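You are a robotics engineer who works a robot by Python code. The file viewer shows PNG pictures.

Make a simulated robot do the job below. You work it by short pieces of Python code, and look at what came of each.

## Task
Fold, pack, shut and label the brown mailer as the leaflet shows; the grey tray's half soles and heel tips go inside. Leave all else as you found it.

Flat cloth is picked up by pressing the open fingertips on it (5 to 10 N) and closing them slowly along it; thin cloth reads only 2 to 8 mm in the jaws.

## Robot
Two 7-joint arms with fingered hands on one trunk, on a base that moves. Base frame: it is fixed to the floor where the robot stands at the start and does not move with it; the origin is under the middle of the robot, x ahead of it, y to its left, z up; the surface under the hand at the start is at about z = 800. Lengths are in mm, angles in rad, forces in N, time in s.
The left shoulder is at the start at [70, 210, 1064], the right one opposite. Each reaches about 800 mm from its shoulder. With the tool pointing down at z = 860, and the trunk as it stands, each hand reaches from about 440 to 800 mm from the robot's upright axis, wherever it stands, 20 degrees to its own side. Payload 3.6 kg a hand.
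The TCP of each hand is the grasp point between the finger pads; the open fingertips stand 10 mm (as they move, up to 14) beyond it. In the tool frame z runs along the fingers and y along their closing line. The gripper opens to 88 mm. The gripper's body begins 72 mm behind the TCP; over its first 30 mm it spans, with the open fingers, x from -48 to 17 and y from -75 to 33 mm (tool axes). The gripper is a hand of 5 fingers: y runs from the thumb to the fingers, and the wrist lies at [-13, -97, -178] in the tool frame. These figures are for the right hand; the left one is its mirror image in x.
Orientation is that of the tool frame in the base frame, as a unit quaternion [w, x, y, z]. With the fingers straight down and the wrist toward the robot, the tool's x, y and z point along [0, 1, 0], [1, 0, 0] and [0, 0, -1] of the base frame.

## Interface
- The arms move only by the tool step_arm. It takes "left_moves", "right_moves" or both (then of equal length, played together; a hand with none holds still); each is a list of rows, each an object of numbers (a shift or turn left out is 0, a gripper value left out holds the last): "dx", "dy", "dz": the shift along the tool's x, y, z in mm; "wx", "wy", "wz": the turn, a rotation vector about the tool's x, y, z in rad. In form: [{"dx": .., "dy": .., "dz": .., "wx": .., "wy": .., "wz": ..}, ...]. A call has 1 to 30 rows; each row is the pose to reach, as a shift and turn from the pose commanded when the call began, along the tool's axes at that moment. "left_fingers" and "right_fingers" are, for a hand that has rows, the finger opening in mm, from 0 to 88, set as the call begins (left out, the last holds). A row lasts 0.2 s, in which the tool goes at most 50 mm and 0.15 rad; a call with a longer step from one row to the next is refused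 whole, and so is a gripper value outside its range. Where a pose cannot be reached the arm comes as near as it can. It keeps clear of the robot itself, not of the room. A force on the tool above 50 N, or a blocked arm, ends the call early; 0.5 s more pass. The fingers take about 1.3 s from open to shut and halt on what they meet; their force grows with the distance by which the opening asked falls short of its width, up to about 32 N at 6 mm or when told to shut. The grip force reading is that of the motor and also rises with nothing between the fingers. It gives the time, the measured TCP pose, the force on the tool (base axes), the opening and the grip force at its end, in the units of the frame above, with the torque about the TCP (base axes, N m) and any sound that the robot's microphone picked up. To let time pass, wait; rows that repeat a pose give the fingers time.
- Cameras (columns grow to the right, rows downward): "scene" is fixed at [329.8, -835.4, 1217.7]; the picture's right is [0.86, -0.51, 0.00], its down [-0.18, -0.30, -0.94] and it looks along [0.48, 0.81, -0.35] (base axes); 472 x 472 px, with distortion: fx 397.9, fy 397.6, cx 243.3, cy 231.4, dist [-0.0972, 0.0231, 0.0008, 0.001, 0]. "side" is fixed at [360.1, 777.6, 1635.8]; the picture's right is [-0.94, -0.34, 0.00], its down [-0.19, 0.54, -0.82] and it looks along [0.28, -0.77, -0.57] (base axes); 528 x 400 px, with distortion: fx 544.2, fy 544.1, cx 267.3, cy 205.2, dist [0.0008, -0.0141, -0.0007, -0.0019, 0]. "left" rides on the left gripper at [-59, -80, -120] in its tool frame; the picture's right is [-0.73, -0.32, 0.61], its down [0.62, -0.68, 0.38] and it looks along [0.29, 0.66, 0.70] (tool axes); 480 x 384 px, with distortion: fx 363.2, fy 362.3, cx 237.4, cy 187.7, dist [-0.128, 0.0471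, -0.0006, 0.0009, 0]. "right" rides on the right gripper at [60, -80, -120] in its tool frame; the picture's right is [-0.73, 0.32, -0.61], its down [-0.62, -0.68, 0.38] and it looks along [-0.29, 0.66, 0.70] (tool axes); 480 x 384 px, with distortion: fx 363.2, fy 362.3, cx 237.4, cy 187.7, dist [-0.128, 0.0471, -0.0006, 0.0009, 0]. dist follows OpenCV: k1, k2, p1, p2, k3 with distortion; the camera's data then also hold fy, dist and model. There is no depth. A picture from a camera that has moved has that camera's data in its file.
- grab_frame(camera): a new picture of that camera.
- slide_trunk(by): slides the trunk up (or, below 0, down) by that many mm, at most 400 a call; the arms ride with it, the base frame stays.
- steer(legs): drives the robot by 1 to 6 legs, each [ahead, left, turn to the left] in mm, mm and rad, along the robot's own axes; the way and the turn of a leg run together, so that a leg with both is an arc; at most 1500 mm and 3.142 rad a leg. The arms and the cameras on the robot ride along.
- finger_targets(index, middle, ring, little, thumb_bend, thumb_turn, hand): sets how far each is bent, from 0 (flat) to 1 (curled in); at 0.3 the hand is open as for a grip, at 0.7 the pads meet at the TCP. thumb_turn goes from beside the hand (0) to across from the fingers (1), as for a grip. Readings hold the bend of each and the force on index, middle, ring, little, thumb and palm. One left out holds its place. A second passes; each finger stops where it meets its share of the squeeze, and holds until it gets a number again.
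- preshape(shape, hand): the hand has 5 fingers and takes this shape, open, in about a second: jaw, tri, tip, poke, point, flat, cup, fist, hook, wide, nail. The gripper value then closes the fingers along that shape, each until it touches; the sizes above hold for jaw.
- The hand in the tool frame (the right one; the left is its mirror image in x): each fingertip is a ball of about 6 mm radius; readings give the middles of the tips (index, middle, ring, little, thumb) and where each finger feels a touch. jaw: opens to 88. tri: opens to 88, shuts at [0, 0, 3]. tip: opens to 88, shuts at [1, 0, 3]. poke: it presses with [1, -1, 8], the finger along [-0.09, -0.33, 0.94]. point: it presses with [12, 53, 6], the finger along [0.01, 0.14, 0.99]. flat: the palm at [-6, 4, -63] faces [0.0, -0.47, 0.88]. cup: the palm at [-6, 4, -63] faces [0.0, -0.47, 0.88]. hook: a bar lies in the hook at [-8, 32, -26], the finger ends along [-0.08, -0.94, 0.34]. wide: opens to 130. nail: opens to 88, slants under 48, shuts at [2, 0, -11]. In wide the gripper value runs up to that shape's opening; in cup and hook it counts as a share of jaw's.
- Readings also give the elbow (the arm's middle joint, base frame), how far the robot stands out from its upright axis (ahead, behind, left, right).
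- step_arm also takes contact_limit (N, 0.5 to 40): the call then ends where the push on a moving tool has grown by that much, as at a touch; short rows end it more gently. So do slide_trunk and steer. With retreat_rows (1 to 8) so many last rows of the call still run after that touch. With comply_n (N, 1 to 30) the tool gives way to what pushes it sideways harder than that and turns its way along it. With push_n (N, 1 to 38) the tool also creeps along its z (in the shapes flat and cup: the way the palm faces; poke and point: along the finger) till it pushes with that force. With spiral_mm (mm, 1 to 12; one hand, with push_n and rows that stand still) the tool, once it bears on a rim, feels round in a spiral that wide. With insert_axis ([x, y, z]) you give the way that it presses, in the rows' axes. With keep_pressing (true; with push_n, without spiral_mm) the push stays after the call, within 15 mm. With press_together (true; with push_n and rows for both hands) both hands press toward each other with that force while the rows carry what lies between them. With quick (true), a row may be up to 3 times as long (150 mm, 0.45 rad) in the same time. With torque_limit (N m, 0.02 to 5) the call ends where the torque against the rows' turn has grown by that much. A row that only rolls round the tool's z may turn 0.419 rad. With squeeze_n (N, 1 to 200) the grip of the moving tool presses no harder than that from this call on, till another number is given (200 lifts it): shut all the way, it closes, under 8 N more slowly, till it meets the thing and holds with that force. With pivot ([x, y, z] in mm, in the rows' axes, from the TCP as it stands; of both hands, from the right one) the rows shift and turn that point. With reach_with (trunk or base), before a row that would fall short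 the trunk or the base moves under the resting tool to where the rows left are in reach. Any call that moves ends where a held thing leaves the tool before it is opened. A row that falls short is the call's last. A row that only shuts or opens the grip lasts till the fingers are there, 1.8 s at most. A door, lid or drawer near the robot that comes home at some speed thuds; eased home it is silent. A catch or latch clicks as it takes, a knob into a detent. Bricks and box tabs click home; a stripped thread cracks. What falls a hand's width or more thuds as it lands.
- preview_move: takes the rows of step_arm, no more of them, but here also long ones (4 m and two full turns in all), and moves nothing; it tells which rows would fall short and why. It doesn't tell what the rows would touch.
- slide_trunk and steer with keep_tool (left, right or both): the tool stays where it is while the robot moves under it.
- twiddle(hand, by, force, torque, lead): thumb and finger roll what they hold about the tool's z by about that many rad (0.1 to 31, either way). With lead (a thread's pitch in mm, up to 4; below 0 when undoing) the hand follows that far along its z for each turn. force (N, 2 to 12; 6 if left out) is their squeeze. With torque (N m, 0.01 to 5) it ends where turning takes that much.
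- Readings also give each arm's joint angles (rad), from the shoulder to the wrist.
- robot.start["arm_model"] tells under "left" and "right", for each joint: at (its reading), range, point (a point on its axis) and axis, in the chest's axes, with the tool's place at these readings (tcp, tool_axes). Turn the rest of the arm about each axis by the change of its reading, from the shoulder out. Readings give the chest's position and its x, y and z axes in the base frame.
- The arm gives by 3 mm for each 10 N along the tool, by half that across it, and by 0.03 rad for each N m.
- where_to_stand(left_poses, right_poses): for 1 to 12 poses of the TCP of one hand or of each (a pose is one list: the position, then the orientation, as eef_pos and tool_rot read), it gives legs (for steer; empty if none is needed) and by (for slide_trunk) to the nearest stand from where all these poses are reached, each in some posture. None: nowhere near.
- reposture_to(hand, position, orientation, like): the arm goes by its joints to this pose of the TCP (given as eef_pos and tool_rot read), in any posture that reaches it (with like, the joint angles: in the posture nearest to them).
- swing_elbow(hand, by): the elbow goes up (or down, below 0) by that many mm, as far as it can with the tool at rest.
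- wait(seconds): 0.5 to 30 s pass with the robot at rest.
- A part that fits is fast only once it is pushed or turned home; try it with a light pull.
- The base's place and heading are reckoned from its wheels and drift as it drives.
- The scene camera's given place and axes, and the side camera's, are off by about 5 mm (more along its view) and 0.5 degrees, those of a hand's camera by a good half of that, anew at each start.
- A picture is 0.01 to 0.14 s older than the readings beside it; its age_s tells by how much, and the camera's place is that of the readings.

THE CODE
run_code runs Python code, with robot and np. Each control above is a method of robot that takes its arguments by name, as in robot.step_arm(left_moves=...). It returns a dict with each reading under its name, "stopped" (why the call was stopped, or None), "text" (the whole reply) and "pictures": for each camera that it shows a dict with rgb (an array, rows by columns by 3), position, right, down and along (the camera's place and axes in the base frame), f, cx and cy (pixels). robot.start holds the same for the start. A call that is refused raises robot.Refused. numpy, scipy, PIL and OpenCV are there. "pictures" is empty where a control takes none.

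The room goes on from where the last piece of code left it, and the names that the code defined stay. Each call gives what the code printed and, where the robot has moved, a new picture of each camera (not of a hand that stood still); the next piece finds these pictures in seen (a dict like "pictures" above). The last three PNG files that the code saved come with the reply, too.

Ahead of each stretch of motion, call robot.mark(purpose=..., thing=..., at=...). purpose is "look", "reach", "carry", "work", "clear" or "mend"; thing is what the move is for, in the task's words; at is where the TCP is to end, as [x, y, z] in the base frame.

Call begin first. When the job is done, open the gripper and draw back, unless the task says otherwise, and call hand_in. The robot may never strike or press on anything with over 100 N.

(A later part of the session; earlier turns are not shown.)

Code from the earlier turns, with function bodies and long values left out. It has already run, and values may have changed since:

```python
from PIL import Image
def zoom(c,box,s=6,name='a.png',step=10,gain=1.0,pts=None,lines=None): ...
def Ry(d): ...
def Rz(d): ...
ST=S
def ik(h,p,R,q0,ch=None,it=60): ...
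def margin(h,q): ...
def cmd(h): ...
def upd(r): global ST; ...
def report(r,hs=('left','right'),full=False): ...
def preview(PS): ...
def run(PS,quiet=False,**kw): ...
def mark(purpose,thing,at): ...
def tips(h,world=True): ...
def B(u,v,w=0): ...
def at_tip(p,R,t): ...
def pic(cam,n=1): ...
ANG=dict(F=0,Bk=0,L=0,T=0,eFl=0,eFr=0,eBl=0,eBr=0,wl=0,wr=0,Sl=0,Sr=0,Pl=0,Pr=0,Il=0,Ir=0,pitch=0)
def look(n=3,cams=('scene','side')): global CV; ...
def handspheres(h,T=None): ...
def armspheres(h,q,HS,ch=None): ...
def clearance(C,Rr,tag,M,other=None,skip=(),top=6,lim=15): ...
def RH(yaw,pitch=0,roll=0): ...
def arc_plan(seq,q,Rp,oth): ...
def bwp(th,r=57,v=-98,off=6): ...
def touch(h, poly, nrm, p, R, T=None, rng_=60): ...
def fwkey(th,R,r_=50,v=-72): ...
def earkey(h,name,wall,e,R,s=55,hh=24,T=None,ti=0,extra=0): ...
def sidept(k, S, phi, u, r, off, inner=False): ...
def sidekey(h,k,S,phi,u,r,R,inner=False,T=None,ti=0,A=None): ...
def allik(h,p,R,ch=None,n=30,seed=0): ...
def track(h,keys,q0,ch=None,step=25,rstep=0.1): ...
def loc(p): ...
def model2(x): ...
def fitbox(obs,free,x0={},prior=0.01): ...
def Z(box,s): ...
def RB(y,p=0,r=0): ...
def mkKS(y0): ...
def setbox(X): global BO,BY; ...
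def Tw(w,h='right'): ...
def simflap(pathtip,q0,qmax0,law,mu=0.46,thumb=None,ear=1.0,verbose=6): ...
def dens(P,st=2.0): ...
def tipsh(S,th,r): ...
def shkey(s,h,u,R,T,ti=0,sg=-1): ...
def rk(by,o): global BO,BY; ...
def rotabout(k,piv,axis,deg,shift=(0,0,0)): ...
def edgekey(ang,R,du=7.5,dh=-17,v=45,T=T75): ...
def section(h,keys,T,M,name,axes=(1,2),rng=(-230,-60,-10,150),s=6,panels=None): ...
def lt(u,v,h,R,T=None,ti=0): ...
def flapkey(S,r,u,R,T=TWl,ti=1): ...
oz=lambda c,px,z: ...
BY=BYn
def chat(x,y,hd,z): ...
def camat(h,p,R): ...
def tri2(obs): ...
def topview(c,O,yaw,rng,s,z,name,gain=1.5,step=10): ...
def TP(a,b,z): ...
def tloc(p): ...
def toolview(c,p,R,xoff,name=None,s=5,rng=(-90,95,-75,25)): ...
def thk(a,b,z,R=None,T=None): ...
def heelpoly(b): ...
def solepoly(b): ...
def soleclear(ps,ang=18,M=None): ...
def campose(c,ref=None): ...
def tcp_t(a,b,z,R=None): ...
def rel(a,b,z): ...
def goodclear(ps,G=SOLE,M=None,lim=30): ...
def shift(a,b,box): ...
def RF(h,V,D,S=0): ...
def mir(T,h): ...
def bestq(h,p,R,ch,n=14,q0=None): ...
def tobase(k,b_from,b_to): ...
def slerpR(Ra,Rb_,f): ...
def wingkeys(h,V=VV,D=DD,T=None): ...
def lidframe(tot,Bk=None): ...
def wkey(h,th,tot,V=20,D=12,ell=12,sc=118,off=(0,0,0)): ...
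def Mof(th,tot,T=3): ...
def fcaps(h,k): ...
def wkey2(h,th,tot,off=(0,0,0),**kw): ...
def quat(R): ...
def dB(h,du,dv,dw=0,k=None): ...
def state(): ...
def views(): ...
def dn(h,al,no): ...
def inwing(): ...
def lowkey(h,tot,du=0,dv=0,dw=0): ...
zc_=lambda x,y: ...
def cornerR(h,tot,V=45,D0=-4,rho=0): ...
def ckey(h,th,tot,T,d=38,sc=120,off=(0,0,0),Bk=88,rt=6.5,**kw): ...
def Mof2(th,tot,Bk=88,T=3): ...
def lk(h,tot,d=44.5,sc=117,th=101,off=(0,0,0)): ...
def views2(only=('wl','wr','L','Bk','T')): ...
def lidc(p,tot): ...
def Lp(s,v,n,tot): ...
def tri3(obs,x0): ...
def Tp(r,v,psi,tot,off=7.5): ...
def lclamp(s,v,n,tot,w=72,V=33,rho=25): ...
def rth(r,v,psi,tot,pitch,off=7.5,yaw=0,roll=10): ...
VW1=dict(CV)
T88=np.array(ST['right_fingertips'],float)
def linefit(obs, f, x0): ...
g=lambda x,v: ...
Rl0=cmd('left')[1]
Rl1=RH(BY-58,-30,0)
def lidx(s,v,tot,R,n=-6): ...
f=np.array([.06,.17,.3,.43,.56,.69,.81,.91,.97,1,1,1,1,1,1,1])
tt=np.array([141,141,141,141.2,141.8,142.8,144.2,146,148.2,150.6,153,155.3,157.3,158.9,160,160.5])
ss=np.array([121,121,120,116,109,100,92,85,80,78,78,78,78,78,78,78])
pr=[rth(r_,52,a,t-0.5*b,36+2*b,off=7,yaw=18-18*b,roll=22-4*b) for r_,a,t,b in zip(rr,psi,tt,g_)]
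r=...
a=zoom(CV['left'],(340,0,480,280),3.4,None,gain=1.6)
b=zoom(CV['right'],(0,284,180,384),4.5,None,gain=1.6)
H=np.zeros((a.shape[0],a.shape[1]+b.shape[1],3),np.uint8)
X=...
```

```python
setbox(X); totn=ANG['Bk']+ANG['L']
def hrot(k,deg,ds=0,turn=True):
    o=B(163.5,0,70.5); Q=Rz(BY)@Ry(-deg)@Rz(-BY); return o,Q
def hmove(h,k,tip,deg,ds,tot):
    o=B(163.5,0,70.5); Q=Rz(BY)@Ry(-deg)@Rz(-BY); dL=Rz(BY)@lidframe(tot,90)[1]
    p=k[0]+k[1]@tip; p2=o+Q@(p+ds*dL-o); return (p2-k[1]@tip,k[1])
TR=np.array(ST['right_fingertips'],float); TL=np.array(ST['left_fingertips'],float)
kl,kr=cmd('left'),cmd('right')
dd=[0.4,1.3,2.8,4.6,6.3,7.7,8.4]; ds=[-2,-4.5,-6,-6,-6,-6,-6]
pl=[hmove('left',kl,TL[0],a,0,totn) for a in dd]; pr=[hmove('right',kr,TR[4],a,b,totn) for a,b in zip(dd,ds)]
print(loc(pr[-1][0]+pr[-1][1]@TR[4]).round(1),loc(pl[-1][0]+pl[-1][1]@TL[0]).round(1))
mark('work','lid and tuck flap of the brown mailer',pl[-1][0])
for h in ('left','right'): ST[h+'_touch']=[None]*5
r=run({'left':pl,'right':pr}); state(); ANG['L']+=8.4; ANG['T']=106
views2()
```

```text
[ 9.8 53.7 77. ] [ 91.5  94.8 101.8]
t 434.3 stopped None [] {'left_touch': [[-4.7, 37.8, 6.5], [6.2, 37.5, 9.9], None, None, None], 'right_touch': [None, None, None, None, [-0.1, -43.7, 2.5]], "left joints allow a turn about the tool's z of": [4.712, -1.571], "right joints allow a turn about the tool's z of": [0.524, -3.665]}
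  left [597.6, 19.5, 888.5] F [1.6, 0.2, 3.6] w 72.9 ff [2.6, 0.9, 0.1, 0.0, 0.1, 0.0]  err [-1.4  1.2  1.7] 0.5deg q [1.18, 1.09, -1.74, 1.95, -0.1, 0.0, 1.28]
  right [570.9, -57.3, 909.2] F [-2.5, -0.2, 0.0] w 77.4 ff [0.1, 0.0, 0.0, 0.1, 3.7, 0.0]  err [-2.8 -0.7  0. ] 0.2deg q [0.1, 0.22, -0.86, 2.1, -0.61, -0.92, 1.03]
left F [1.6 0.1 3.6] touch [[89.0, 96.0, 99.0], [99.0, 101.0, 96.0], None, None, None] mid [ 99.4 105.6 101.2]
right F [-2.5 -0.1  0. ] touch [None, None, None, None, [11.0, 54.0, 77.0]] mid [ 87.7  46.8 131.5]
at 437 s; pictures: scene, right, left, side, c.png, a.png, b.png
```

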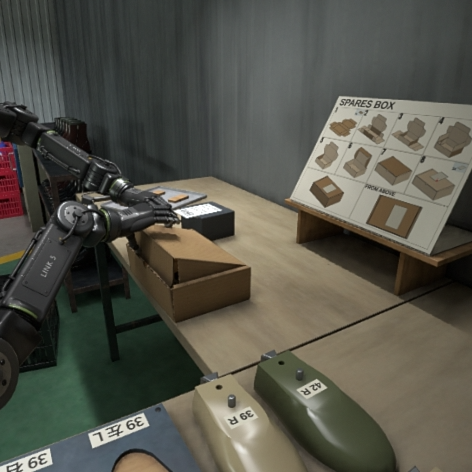

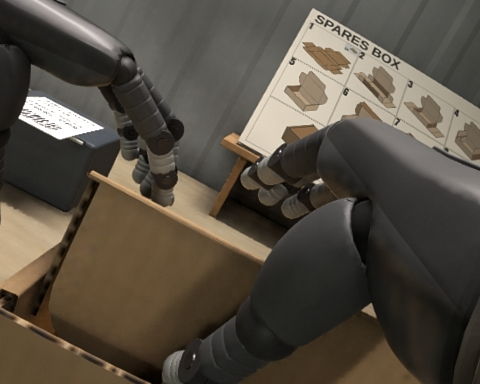

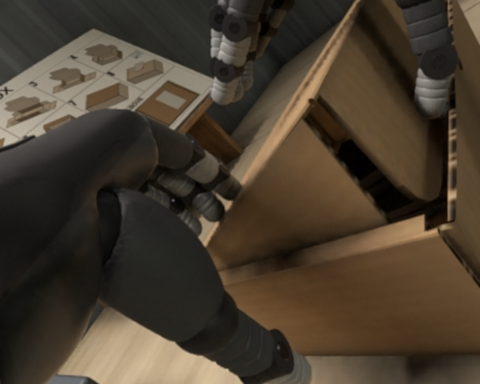

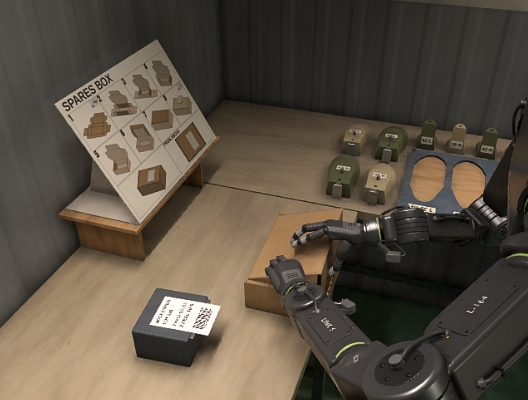

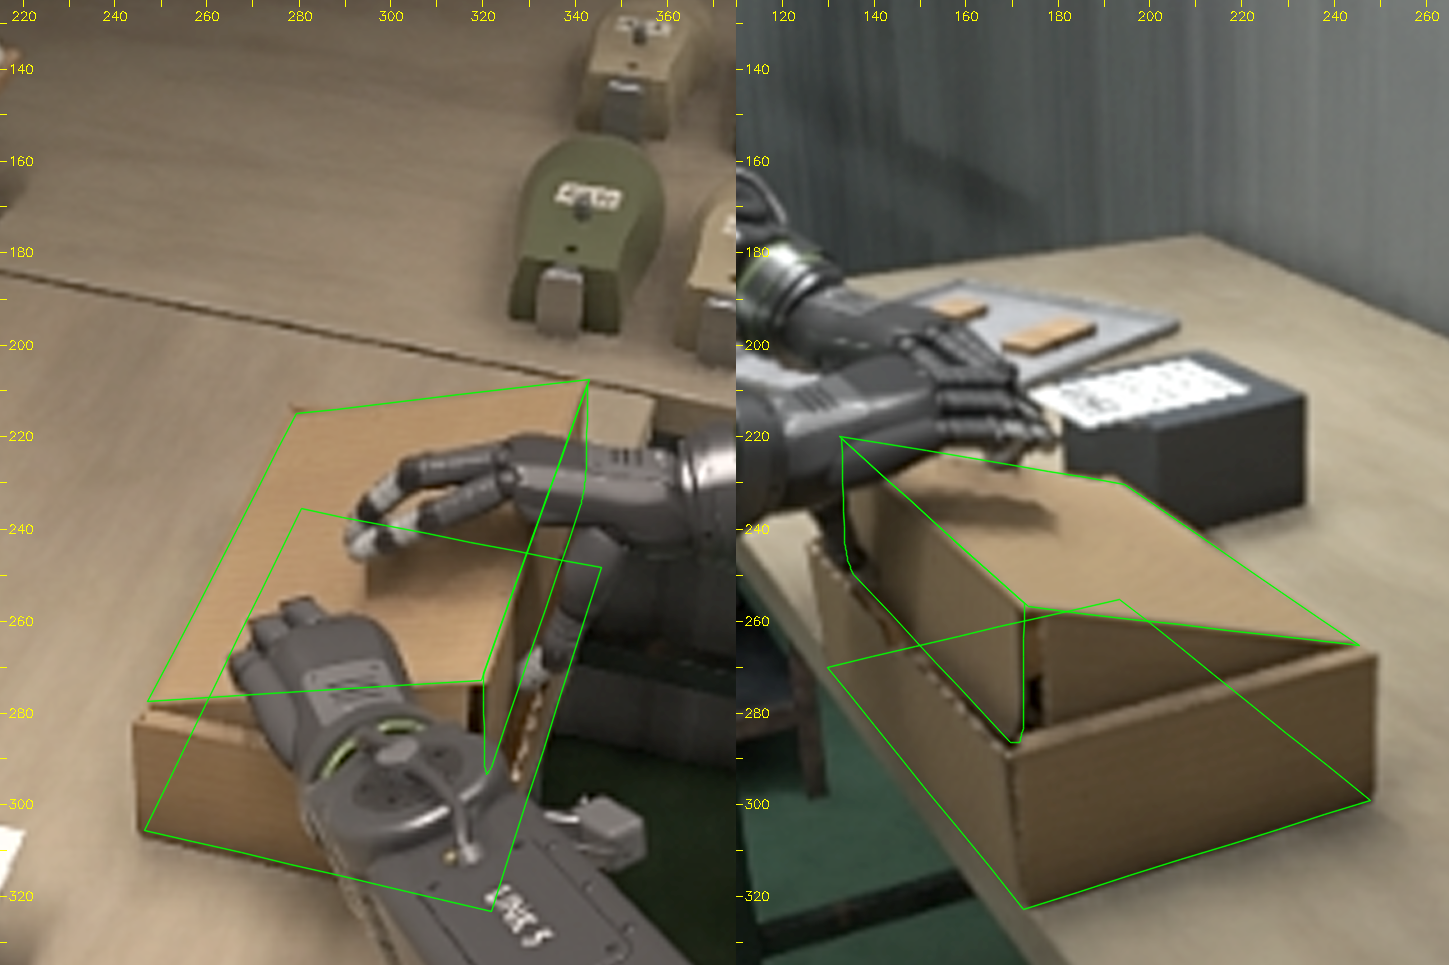

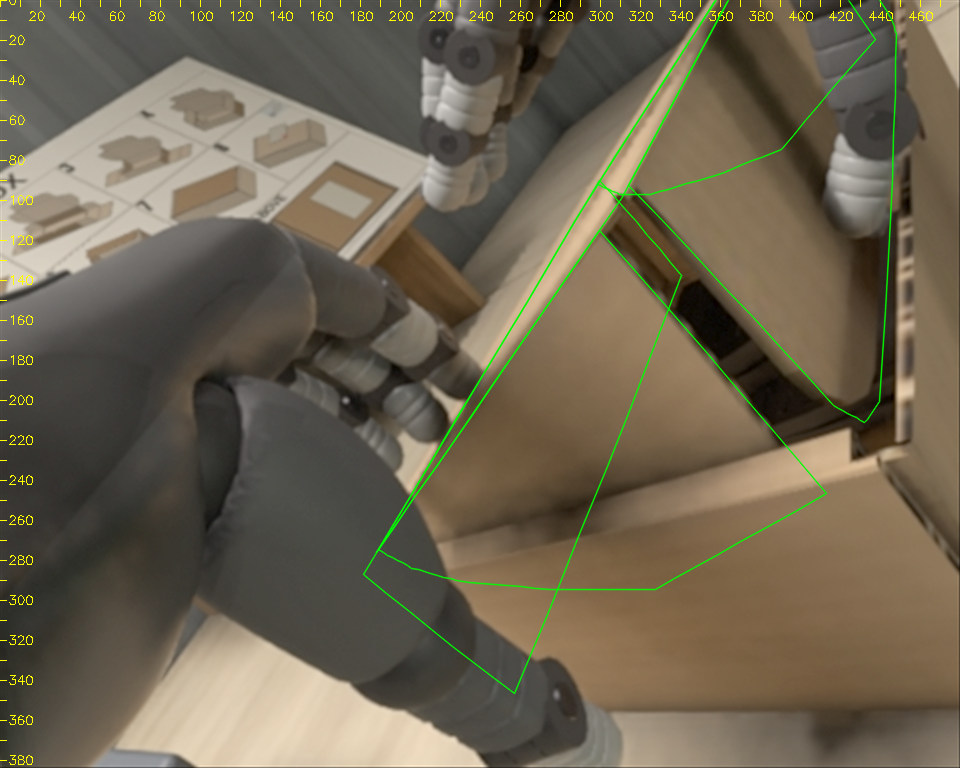

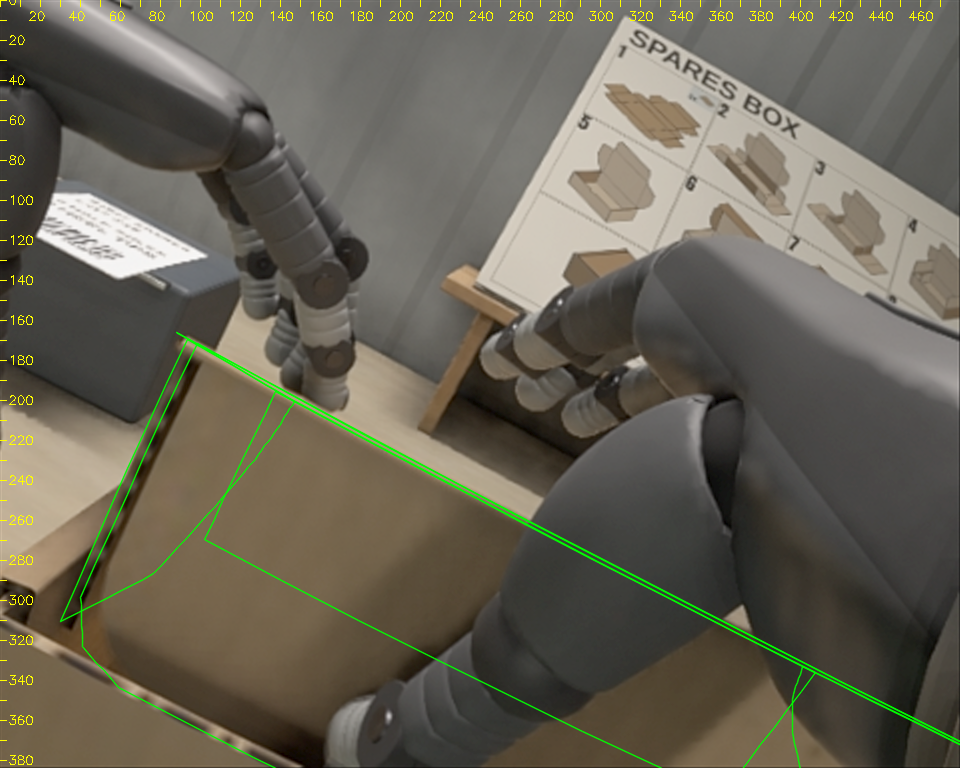

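```python
X=fitbox([('scene','F',1,(126.5,243.5)),('scene','F',2,(168.3,288.3)),('scene','F',3,(173,322.3)),('scene','Bk',3,(248.7,298.6)),('scene','Bk',2,(249.5,267.3)),('side','Bk',0,(244.8,306.3)),('side','Bk',1,(244.2,281.3)),('left','L',1,(309,100)),('right','L',1,(89,172)),('scene','L',2,(175,257.5))],['x','y','yaw','F','Bk','L'],prior=0.05)
setbox(X); totn=ANG['Bk']+ANG['L']; print(totn)
TR=np.array(ST['right_fingertips'],float); TL=np.array(ST['left_fingertips'],float)
kl,kr=cmd('left'),cmd('right'); print(loc(kr[0]+kr[1]@TR[4]).round(1),loc(kl[0]+kl[1]@TL[0]).round(1))
dd=[0.5,2,4.5,7.5,10.5,13,14.8,15.6,15.8]
pl=[hmove('left',kl,TL[0],a,0,totn) for a in dd]
Rr2=RH(BY+4,-33,14)
th=[(6,53,79),(-3,50,84),(-15,42,87),(-29,30,84),(-40,18,73),(-47,7,59),(-50,0,47),(-51,-3,40),(-51,-4,38)]
pr=[at_tip(B(*t),slerpR(kr[1],Rr2,a),TR[4]) for t,a in zip(th,np.linspace(0.02,1,9))]
ql=np.array(ST['left_joint angles']); qr=np.array(ST['right_joint angles']); HL=handspheres('left',TL); HR=handspheres('right',T88)
for i in range(9):
    ql,e1,_,_=ik('left',*pl[i],ql); qr,e2,_,_=ik('right',*pr[i],qr); M=Mof2(90,totn+dd[i],90,92)
    A=armspheres('left',ql,HL); Bq=armspheres('right',qr,HR)
    print(i,'m %.2f %.2f'%(margin('left',ql).min(),margin('right',qr).min()),[c for c in clearance(*A[:3],M,Bq[:3],lim=10) if c[1] not in('L','wl')],'|',clearance(*Bq[:3],M,None,lim=12))
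print([loc(pr[-1][0]+pr[-1][1]@t).round(1) for t in T88])
preview({'left':pl,'right':pr})
```

```text
{'x': 530.9, 'y': -112.9, 'yaw': 2.3, 'F': 86.1, 'Bk': 89.7, 'L': 71.1}
[[-0.5, -0.7], [0.4, 0.5], [0.5, -0.5], [-0.3, -0.5], [-0.4, -0.7], [1.1, -1.8], [0.7, -1.5], [0.4, 1.1], [0.4, -0.9], [-0.2, -0.2]]
160.78335632932692
[ 7.4 55.4 75.6] [ 89.   95.9 101.9]
0 m 0.58 0.41 [] | [(-2.7, 'T', 'f4_5'), (5.0, 'F', 'f4_5')]
1 m 0.58 0.36 [] | [(-0.2, 'T', 'f4_5'), (5.9, 'F', 'f4_5')]
2 m 0.58 0.31 [] | []
3 m 0.59 0.26 [] | []
4 m 0.60 0.24 [] | []
5 m 0.60 0.24 [(8.1, 'Il', 'f2_5')] | []
6 m 0.61 0.26 [(5.7, 'Il', 'f2_5'), (9.2, 'Sl', 'f2_5')] | [(10.2, 'L', 'f1_5')]
7 m 0.61 0.27 [(4.6, 'Il', 'f2_5'), (8.4, 'Sl', 'f2_5')] | [(4.2, 'L', 'f1_5')]
8 m 0.61 0.27 [(4.6, 'Il', 'f2_5'), (8.4, 'Sl', 'f2_5')] | [(1.8, 'L', 'f1_5')]
[array([30.2,  6.6, 91.1]), array([34.7, -5.8, 87. ]), array([ 36.1, -21.3,  88.7]), array([ 28.4, -37.5,  97. ]), array([-52.8,  -4.1,  37. ])]
9 rows; every row is in reach
left fingertips at the last pose, as now bent (base frame): [[609.0, -13.0, 883.0], [619.0, -3.0, 881.0], [629.0, 7.0, 883.0], [633.0, 21.0, 891.0], [572.0, 54.0, 841.0]]
right fingertips at the last pose, as now bent (base frame): [[560.0, -106.0, 894.0], [565.0, -118.0, 890.0], [568.0, -133.0, 891.0], [560.0, -150.0, 900.0], [479.0, -120.0, 841.0]]
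at 439 s; pictures: scene, side
```

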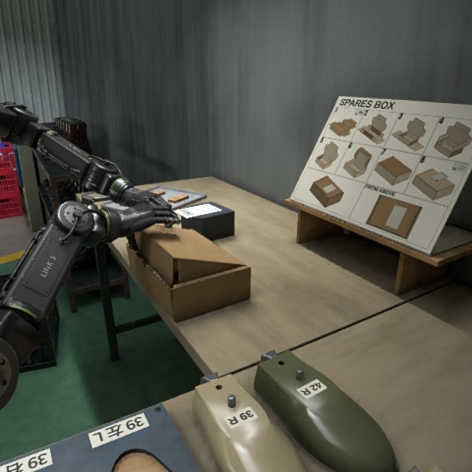

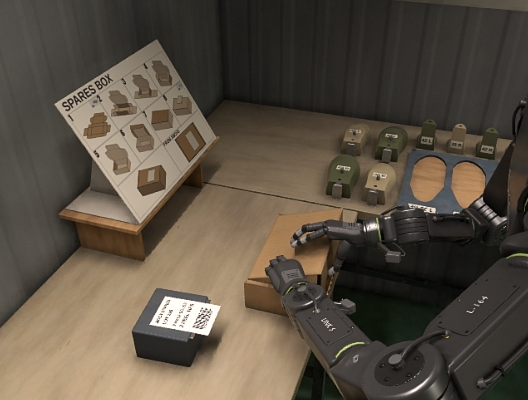

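```python
mark('work','lid of the brown mailer (shut it)',pr[-1][0])
for h in ('left','right'): ST[h+'_touch']=[None]*5
r=run({'left':pl,'right':pr}); state(); ANG['L']=86; ANG['T']=92
print([loc(p).round(1).tolist() for p in tips('right')],[loc(p).round(1).tolist() for p in tips('left')])
views2()
```

```text
t 441.3 stopped None [] {'left_touch': [None, [7.0, 39.2, 9.4], None, None, None], "left joints allow a turn about the tool's z of": [4.712, -1.571], "right joints allow a turn about the tool's z of": [0.873, -2.269]}
  left [590.9, 20.4, 868.5] F [1.3, 0.5, 4.8] w 73.0 ff [0.3, 4.4, 0.0, 0.0, 0.0, 0.0]  err [-2.3  2.3  3.2] 0.4deg q [1.04, 1.09, -1.64, 1.93, -0.13, 0.01, 1.25]
  right [519.3, -115.4, 867.9] F [0.5, 0.2, 0.2] w 82.6 ff [0.1, 0.0, 0.0, 0.0, 0.1, 0.0]  err [-0.8 -0.2 -0.3] 0.2deg q [-0.06, 0.44, -0.83, 2.25, -0.56, -0.89, 1.05]
left F [1.3 0.4 4.8] touch [None, [92.0, 102.0, 77.0], None, None, None] mid [ 92.1 106.3  82.4]
right F [0.5 0.2 0.2] touch [None, None, None, None, None] mid [34.  -5.9 86.7]
[[29.4, 6.6, 90.8], [34.0, -5.9, 86.7], [35.3, -21.3, 88.5], [27.6, -37.6, 96.8], [-52.8, -4.2, 36.7]] [[81.2, 98.5, 83.8], [92.1, 106.3, 82.4], [101.6, 117.5, 83.5], [106.3, 131.7, 90.0], [47.5, 165.6, 40.2]]
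at 441 s; pictures: scene, right, left, side, c.png, a.png, b.png
```

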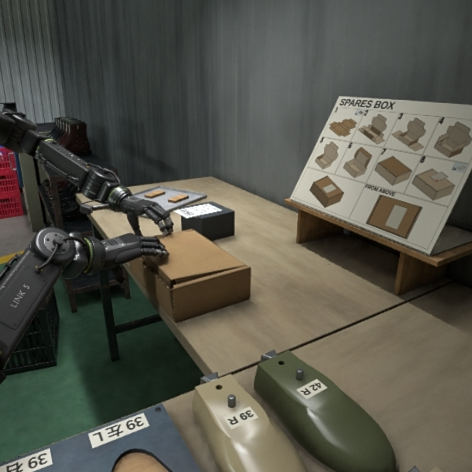

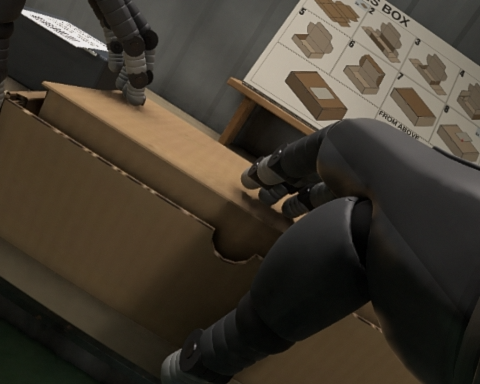

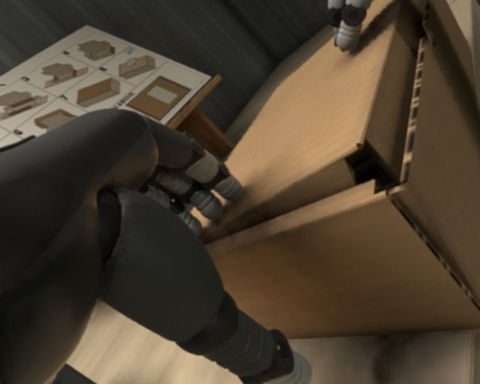

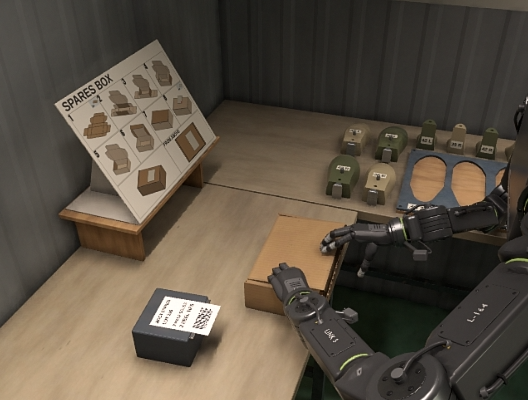

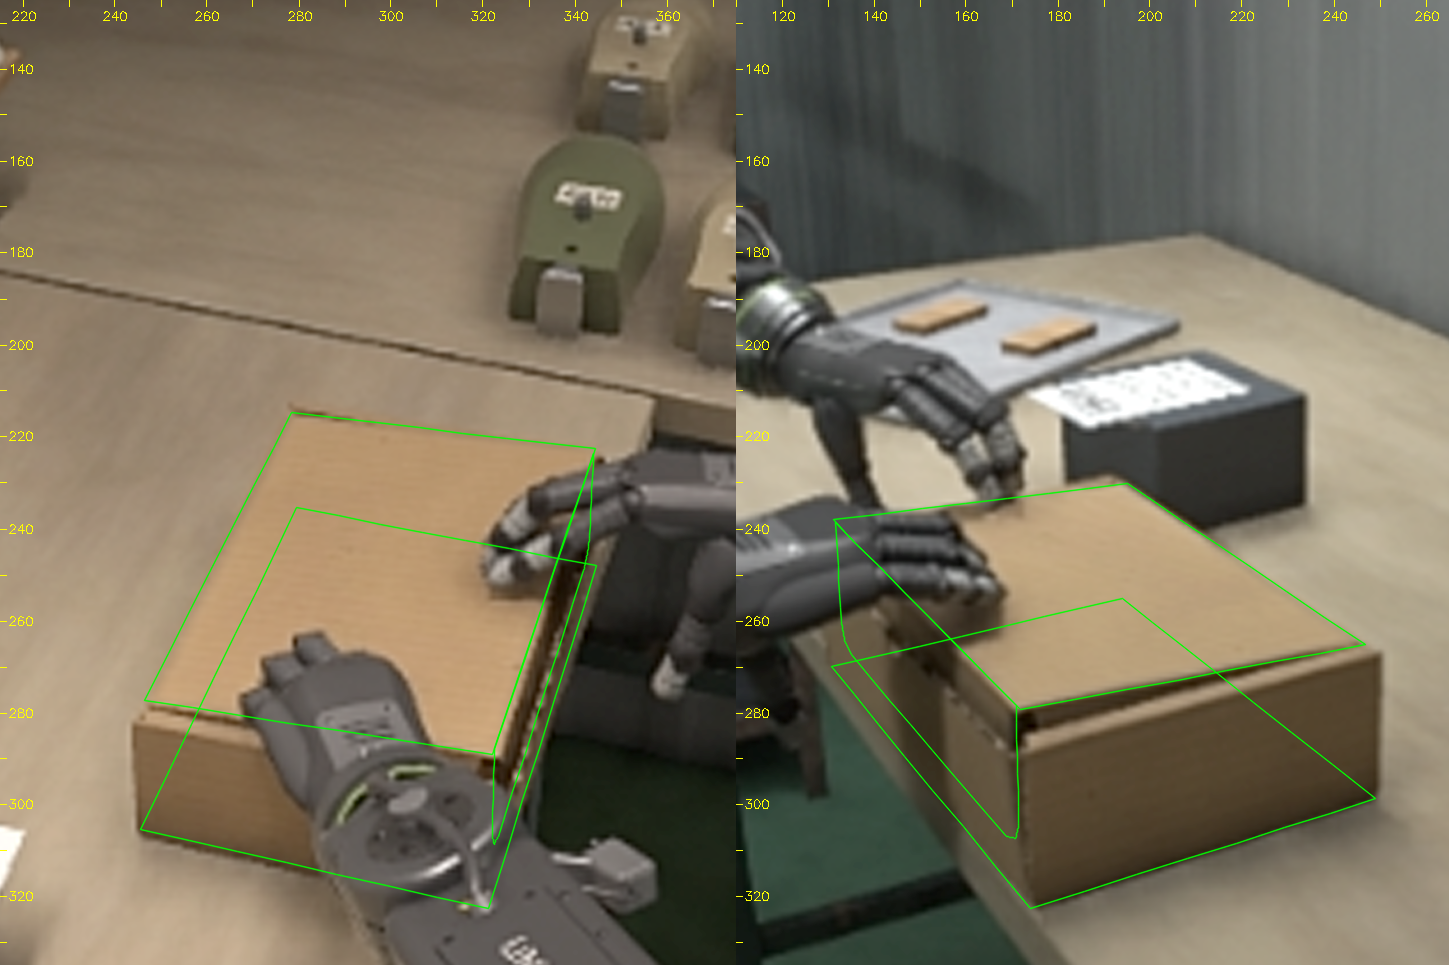

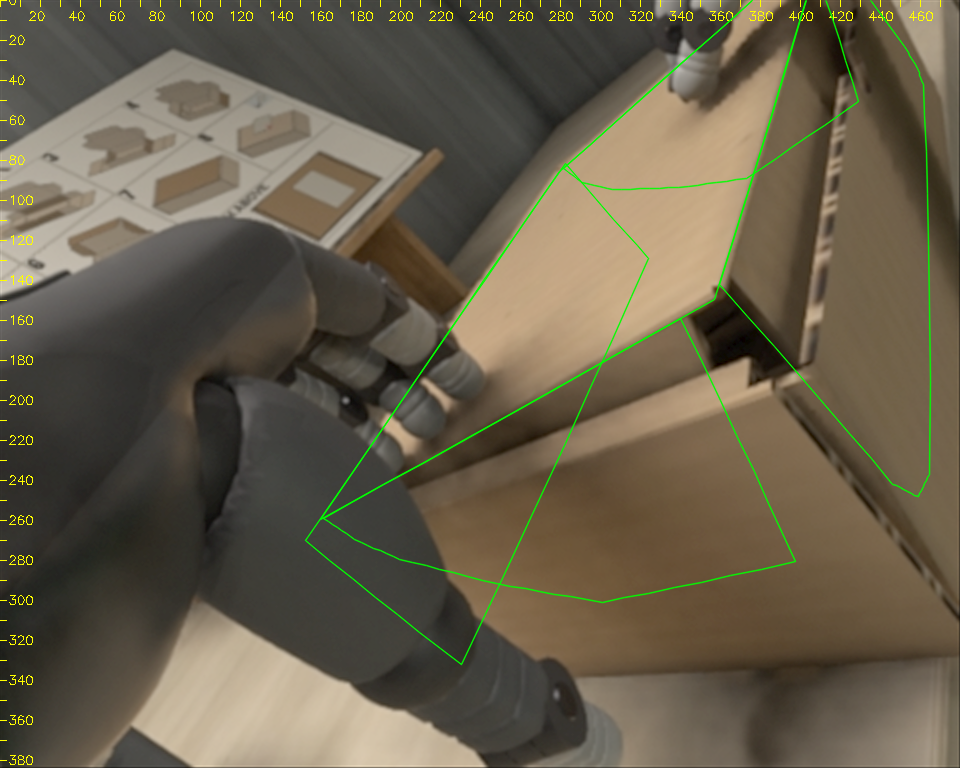

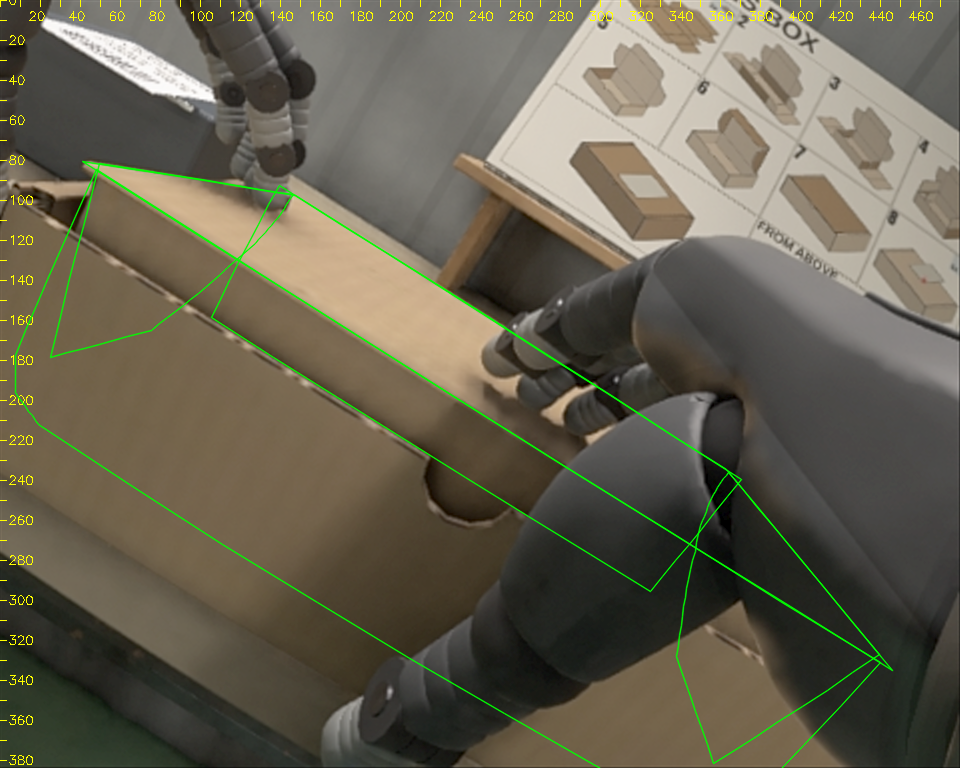

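```python
kr=cmd('right'); ps=[(kr[0]+np.array([0,0,-d]),kr[1]) for d in (3,6,8.5,10.5,12,13.5)]
mark('work','lid of the brown mailer (press it shut)',ps[-1][0])
for h in ('left','right'): ST[h+'_touch']=[None]*5
r=run({'right':ps},contact_limit=8,squeeze_n=200); state(); ANG['L']=90.3; ANG['T']=90
print([loc(p).round(1).tolist() for p in tips('right')],ST['left_finger forces'])
views2()
```

```text
t 443.2 stopped None [] {'right_touch': [None, [-10.0, 48.3, 5.9], [-24.4, 47.9, 2.6], None, None], "right joints allow a turn about the tool's z of": [0.873, -2.269]}
  right [519.0, -114.9, 855.1] F [1.1, 1.0, 2.9] w 81.8 ff [0.1, 1.4, 1.1, 0.0, 0.0, 0.1]  err [-1.1  0.3  0.4] 0.4deg q [-0.07, 0.45, -0.84, 2.21, -0.6, -0.85, 1.09]
left F [ 0.3 -0.5 -0.8] touch [None, None, None, None, None] mid [ 91.6 106.4  80.6]
right F [1.1 1.  2.9] touch [None, [33.0, -7.0, 72.0], [34.0, -21.0, 71.0], None, None] mid [32.5 -7.  75.2]
[[29.1, 7.2, 78.1], [32.5, -7.0, 75.2], [35.0, -20.7, 75.9], [27.3, -36.9, 84.2], [-53.0, -3.8, 23.8]] [0.0, 0.1, 0.0, 0.1, 0.1, 0.1]
at 443 s; pictures: scene, right, side, c.png, a.png, b.png
```

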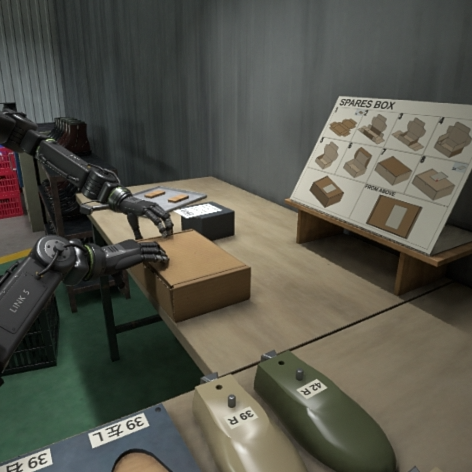

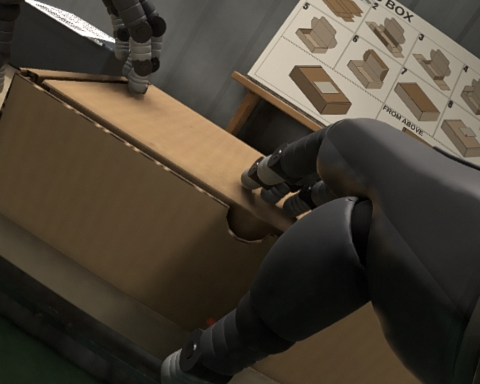

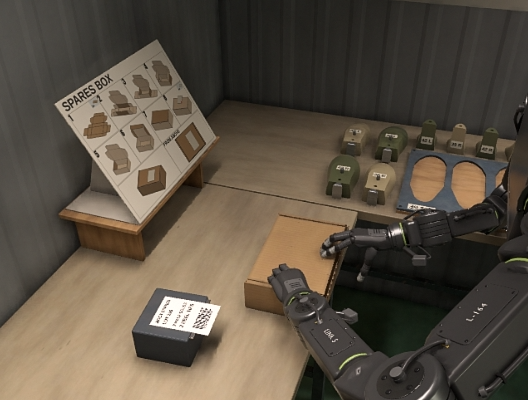

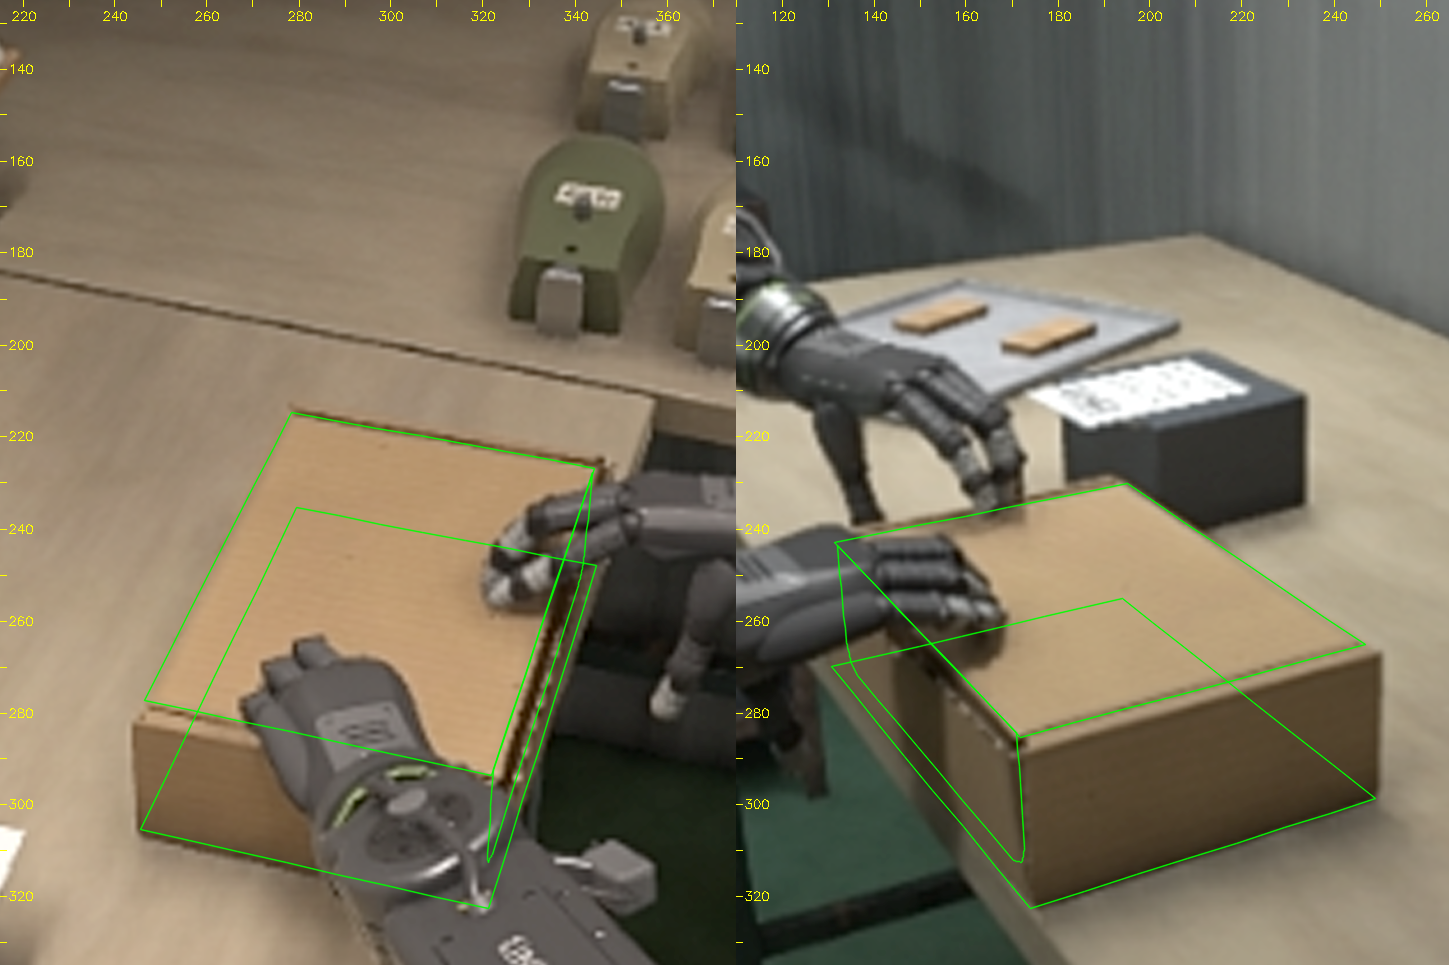

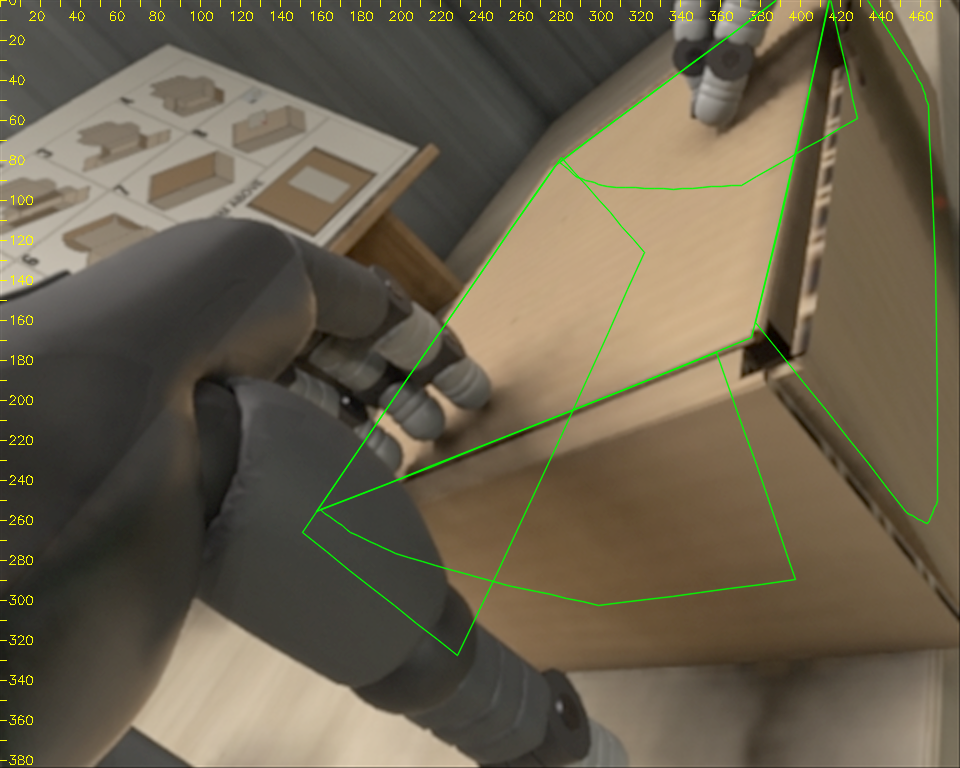

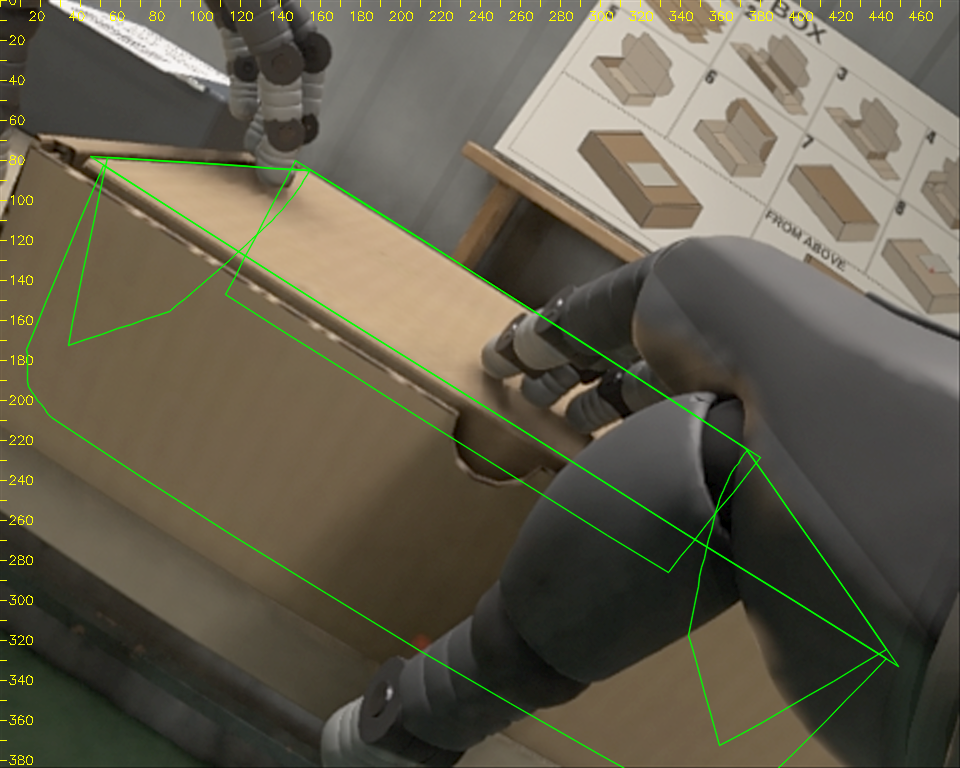

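```python
a=zoom(CV['left'],(420,60,480,140),8,None,gain=1.4); b=zoom(CV['right'],(170,280,250,360),8,None,gain=1.4)
Image.fromarray(np.hstack([a,b])).save('a.png')
P,e=tri3([(CV['left'],np.array((470,101.))),(CV['right'],np.array((210.5,321.)))],B(0,0,10)); print(loc(P).round(1),e)
c1=pic('right',1); c2=pic('left',1)
Image.fromarray(np.hstack([zoom(c2,(420,60,480,140),8,None,gain=1.4),zoom(c1,(170,280,250,360),8,None,gain=1.4)])).save('b.png')
zoom(CV['right'],(0,50,300,260),4,'c.png',gain=1.4)
```

```text
[  0.5 -12.3  10.7] [-0.5 -0.4 -0.4  0.3]
at 443 s; pictures: a.png, b.png, c.png
```

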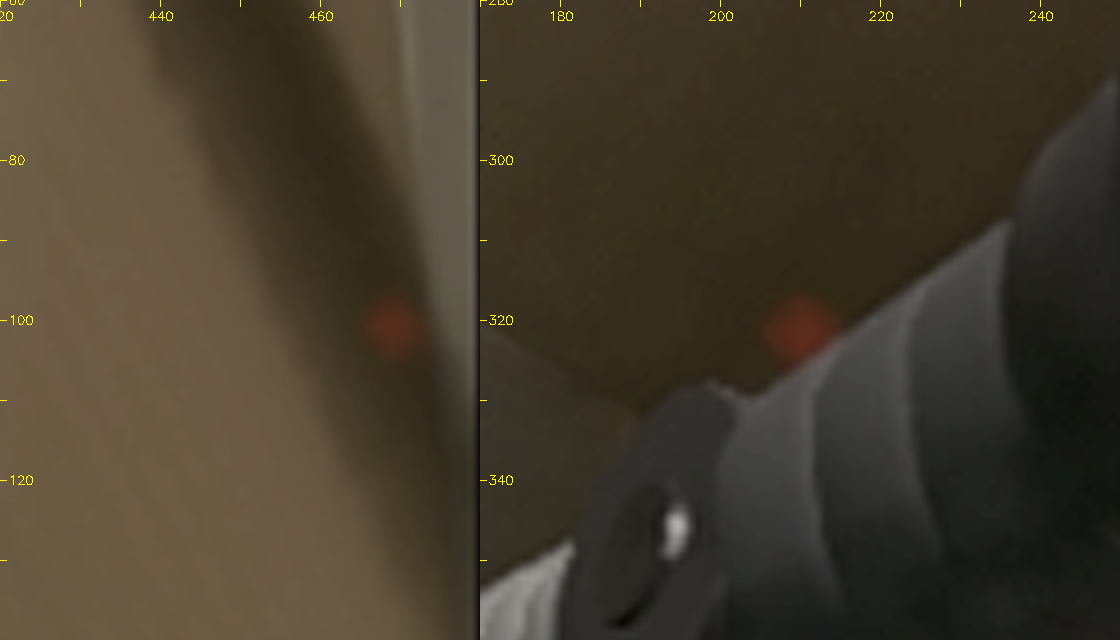

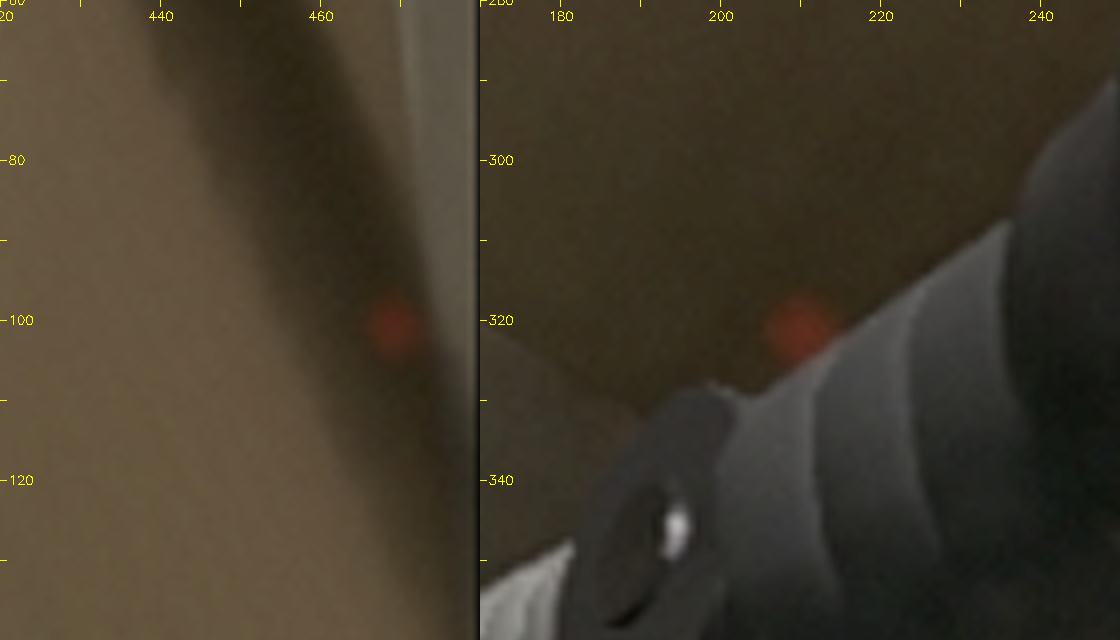

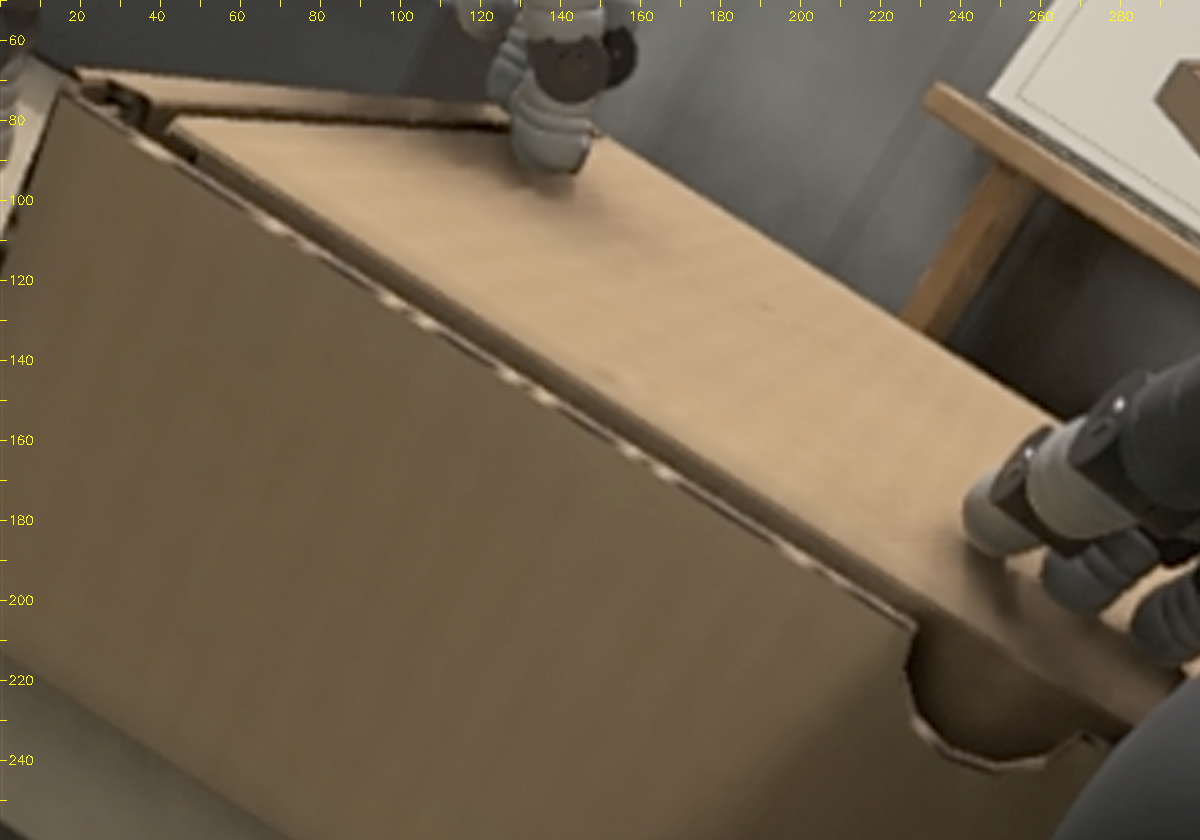

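```python
VW2=dict(CV)
kr=cmd('right'); ps=[(kr[0]+np.array([0,0,-d]),kr[1]) for d in (1.5,3,4)]
for h in ('left','right'): ST[h+'_touch']=[None]*5
r=run({'right':ps},contact_limit=5); state()
print([loc(p).round(1).tolist() for p in tips('right')],ST['left_finger forces'])
look(6,('scene','side','left','right'))
zoom(VW1['right'],(50,185,210,305),7,'a.png',gain=1.0)
zoom(CV['side'],(125,275,235,375),9,'b.png',gain=1.1)
zoom(CV['scene'],(165,190,245,250),12,'c.png',gain=1.1)
```

```text
t 444.1 stopped None [] {'right_touch': [None, [-11.2, 49.0, 7.9], [-23.3, 47.8, 4.1], None, None], "right joints allow a turn about the tool's z of": [0.873, -2.269]}
  right [518.8, -115.4, 852.0] F [-0.1, -0.8, 4.2] w 82.8 ff [0.1, 2.5, 1.4, 0.1, 0.0, 0.0]  err [-1.3 -0.2  1.3] 0.4deg q [-0.07, 0.45, -0.84, 2.2, -0.61, -0.84, 1.1]
left F [-0.6  0.  -0.3] touch [None, None, None, None, None] mid [ 91.4 106.5  80.7]
right F [-0.1 -0.8  4.2] touch [None, [35.0, -8.0, 67.0], [34.0, -20.0, 67.0], None, None] mid [32.3 -7.5 72.1]
[[28.9, 6.7, 75.0], [32.3, -7.5, 72.1], [34.0, -21.1, 72.2], [27.0, -37.4, 81.1], [-53.2, -4.3, 20.7]] [0.1, 0.1, 0.0, 0.0, 0.0, 0.0]
at 444 s; pictures: scene, right, side, a.png, b.png, c.png
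```

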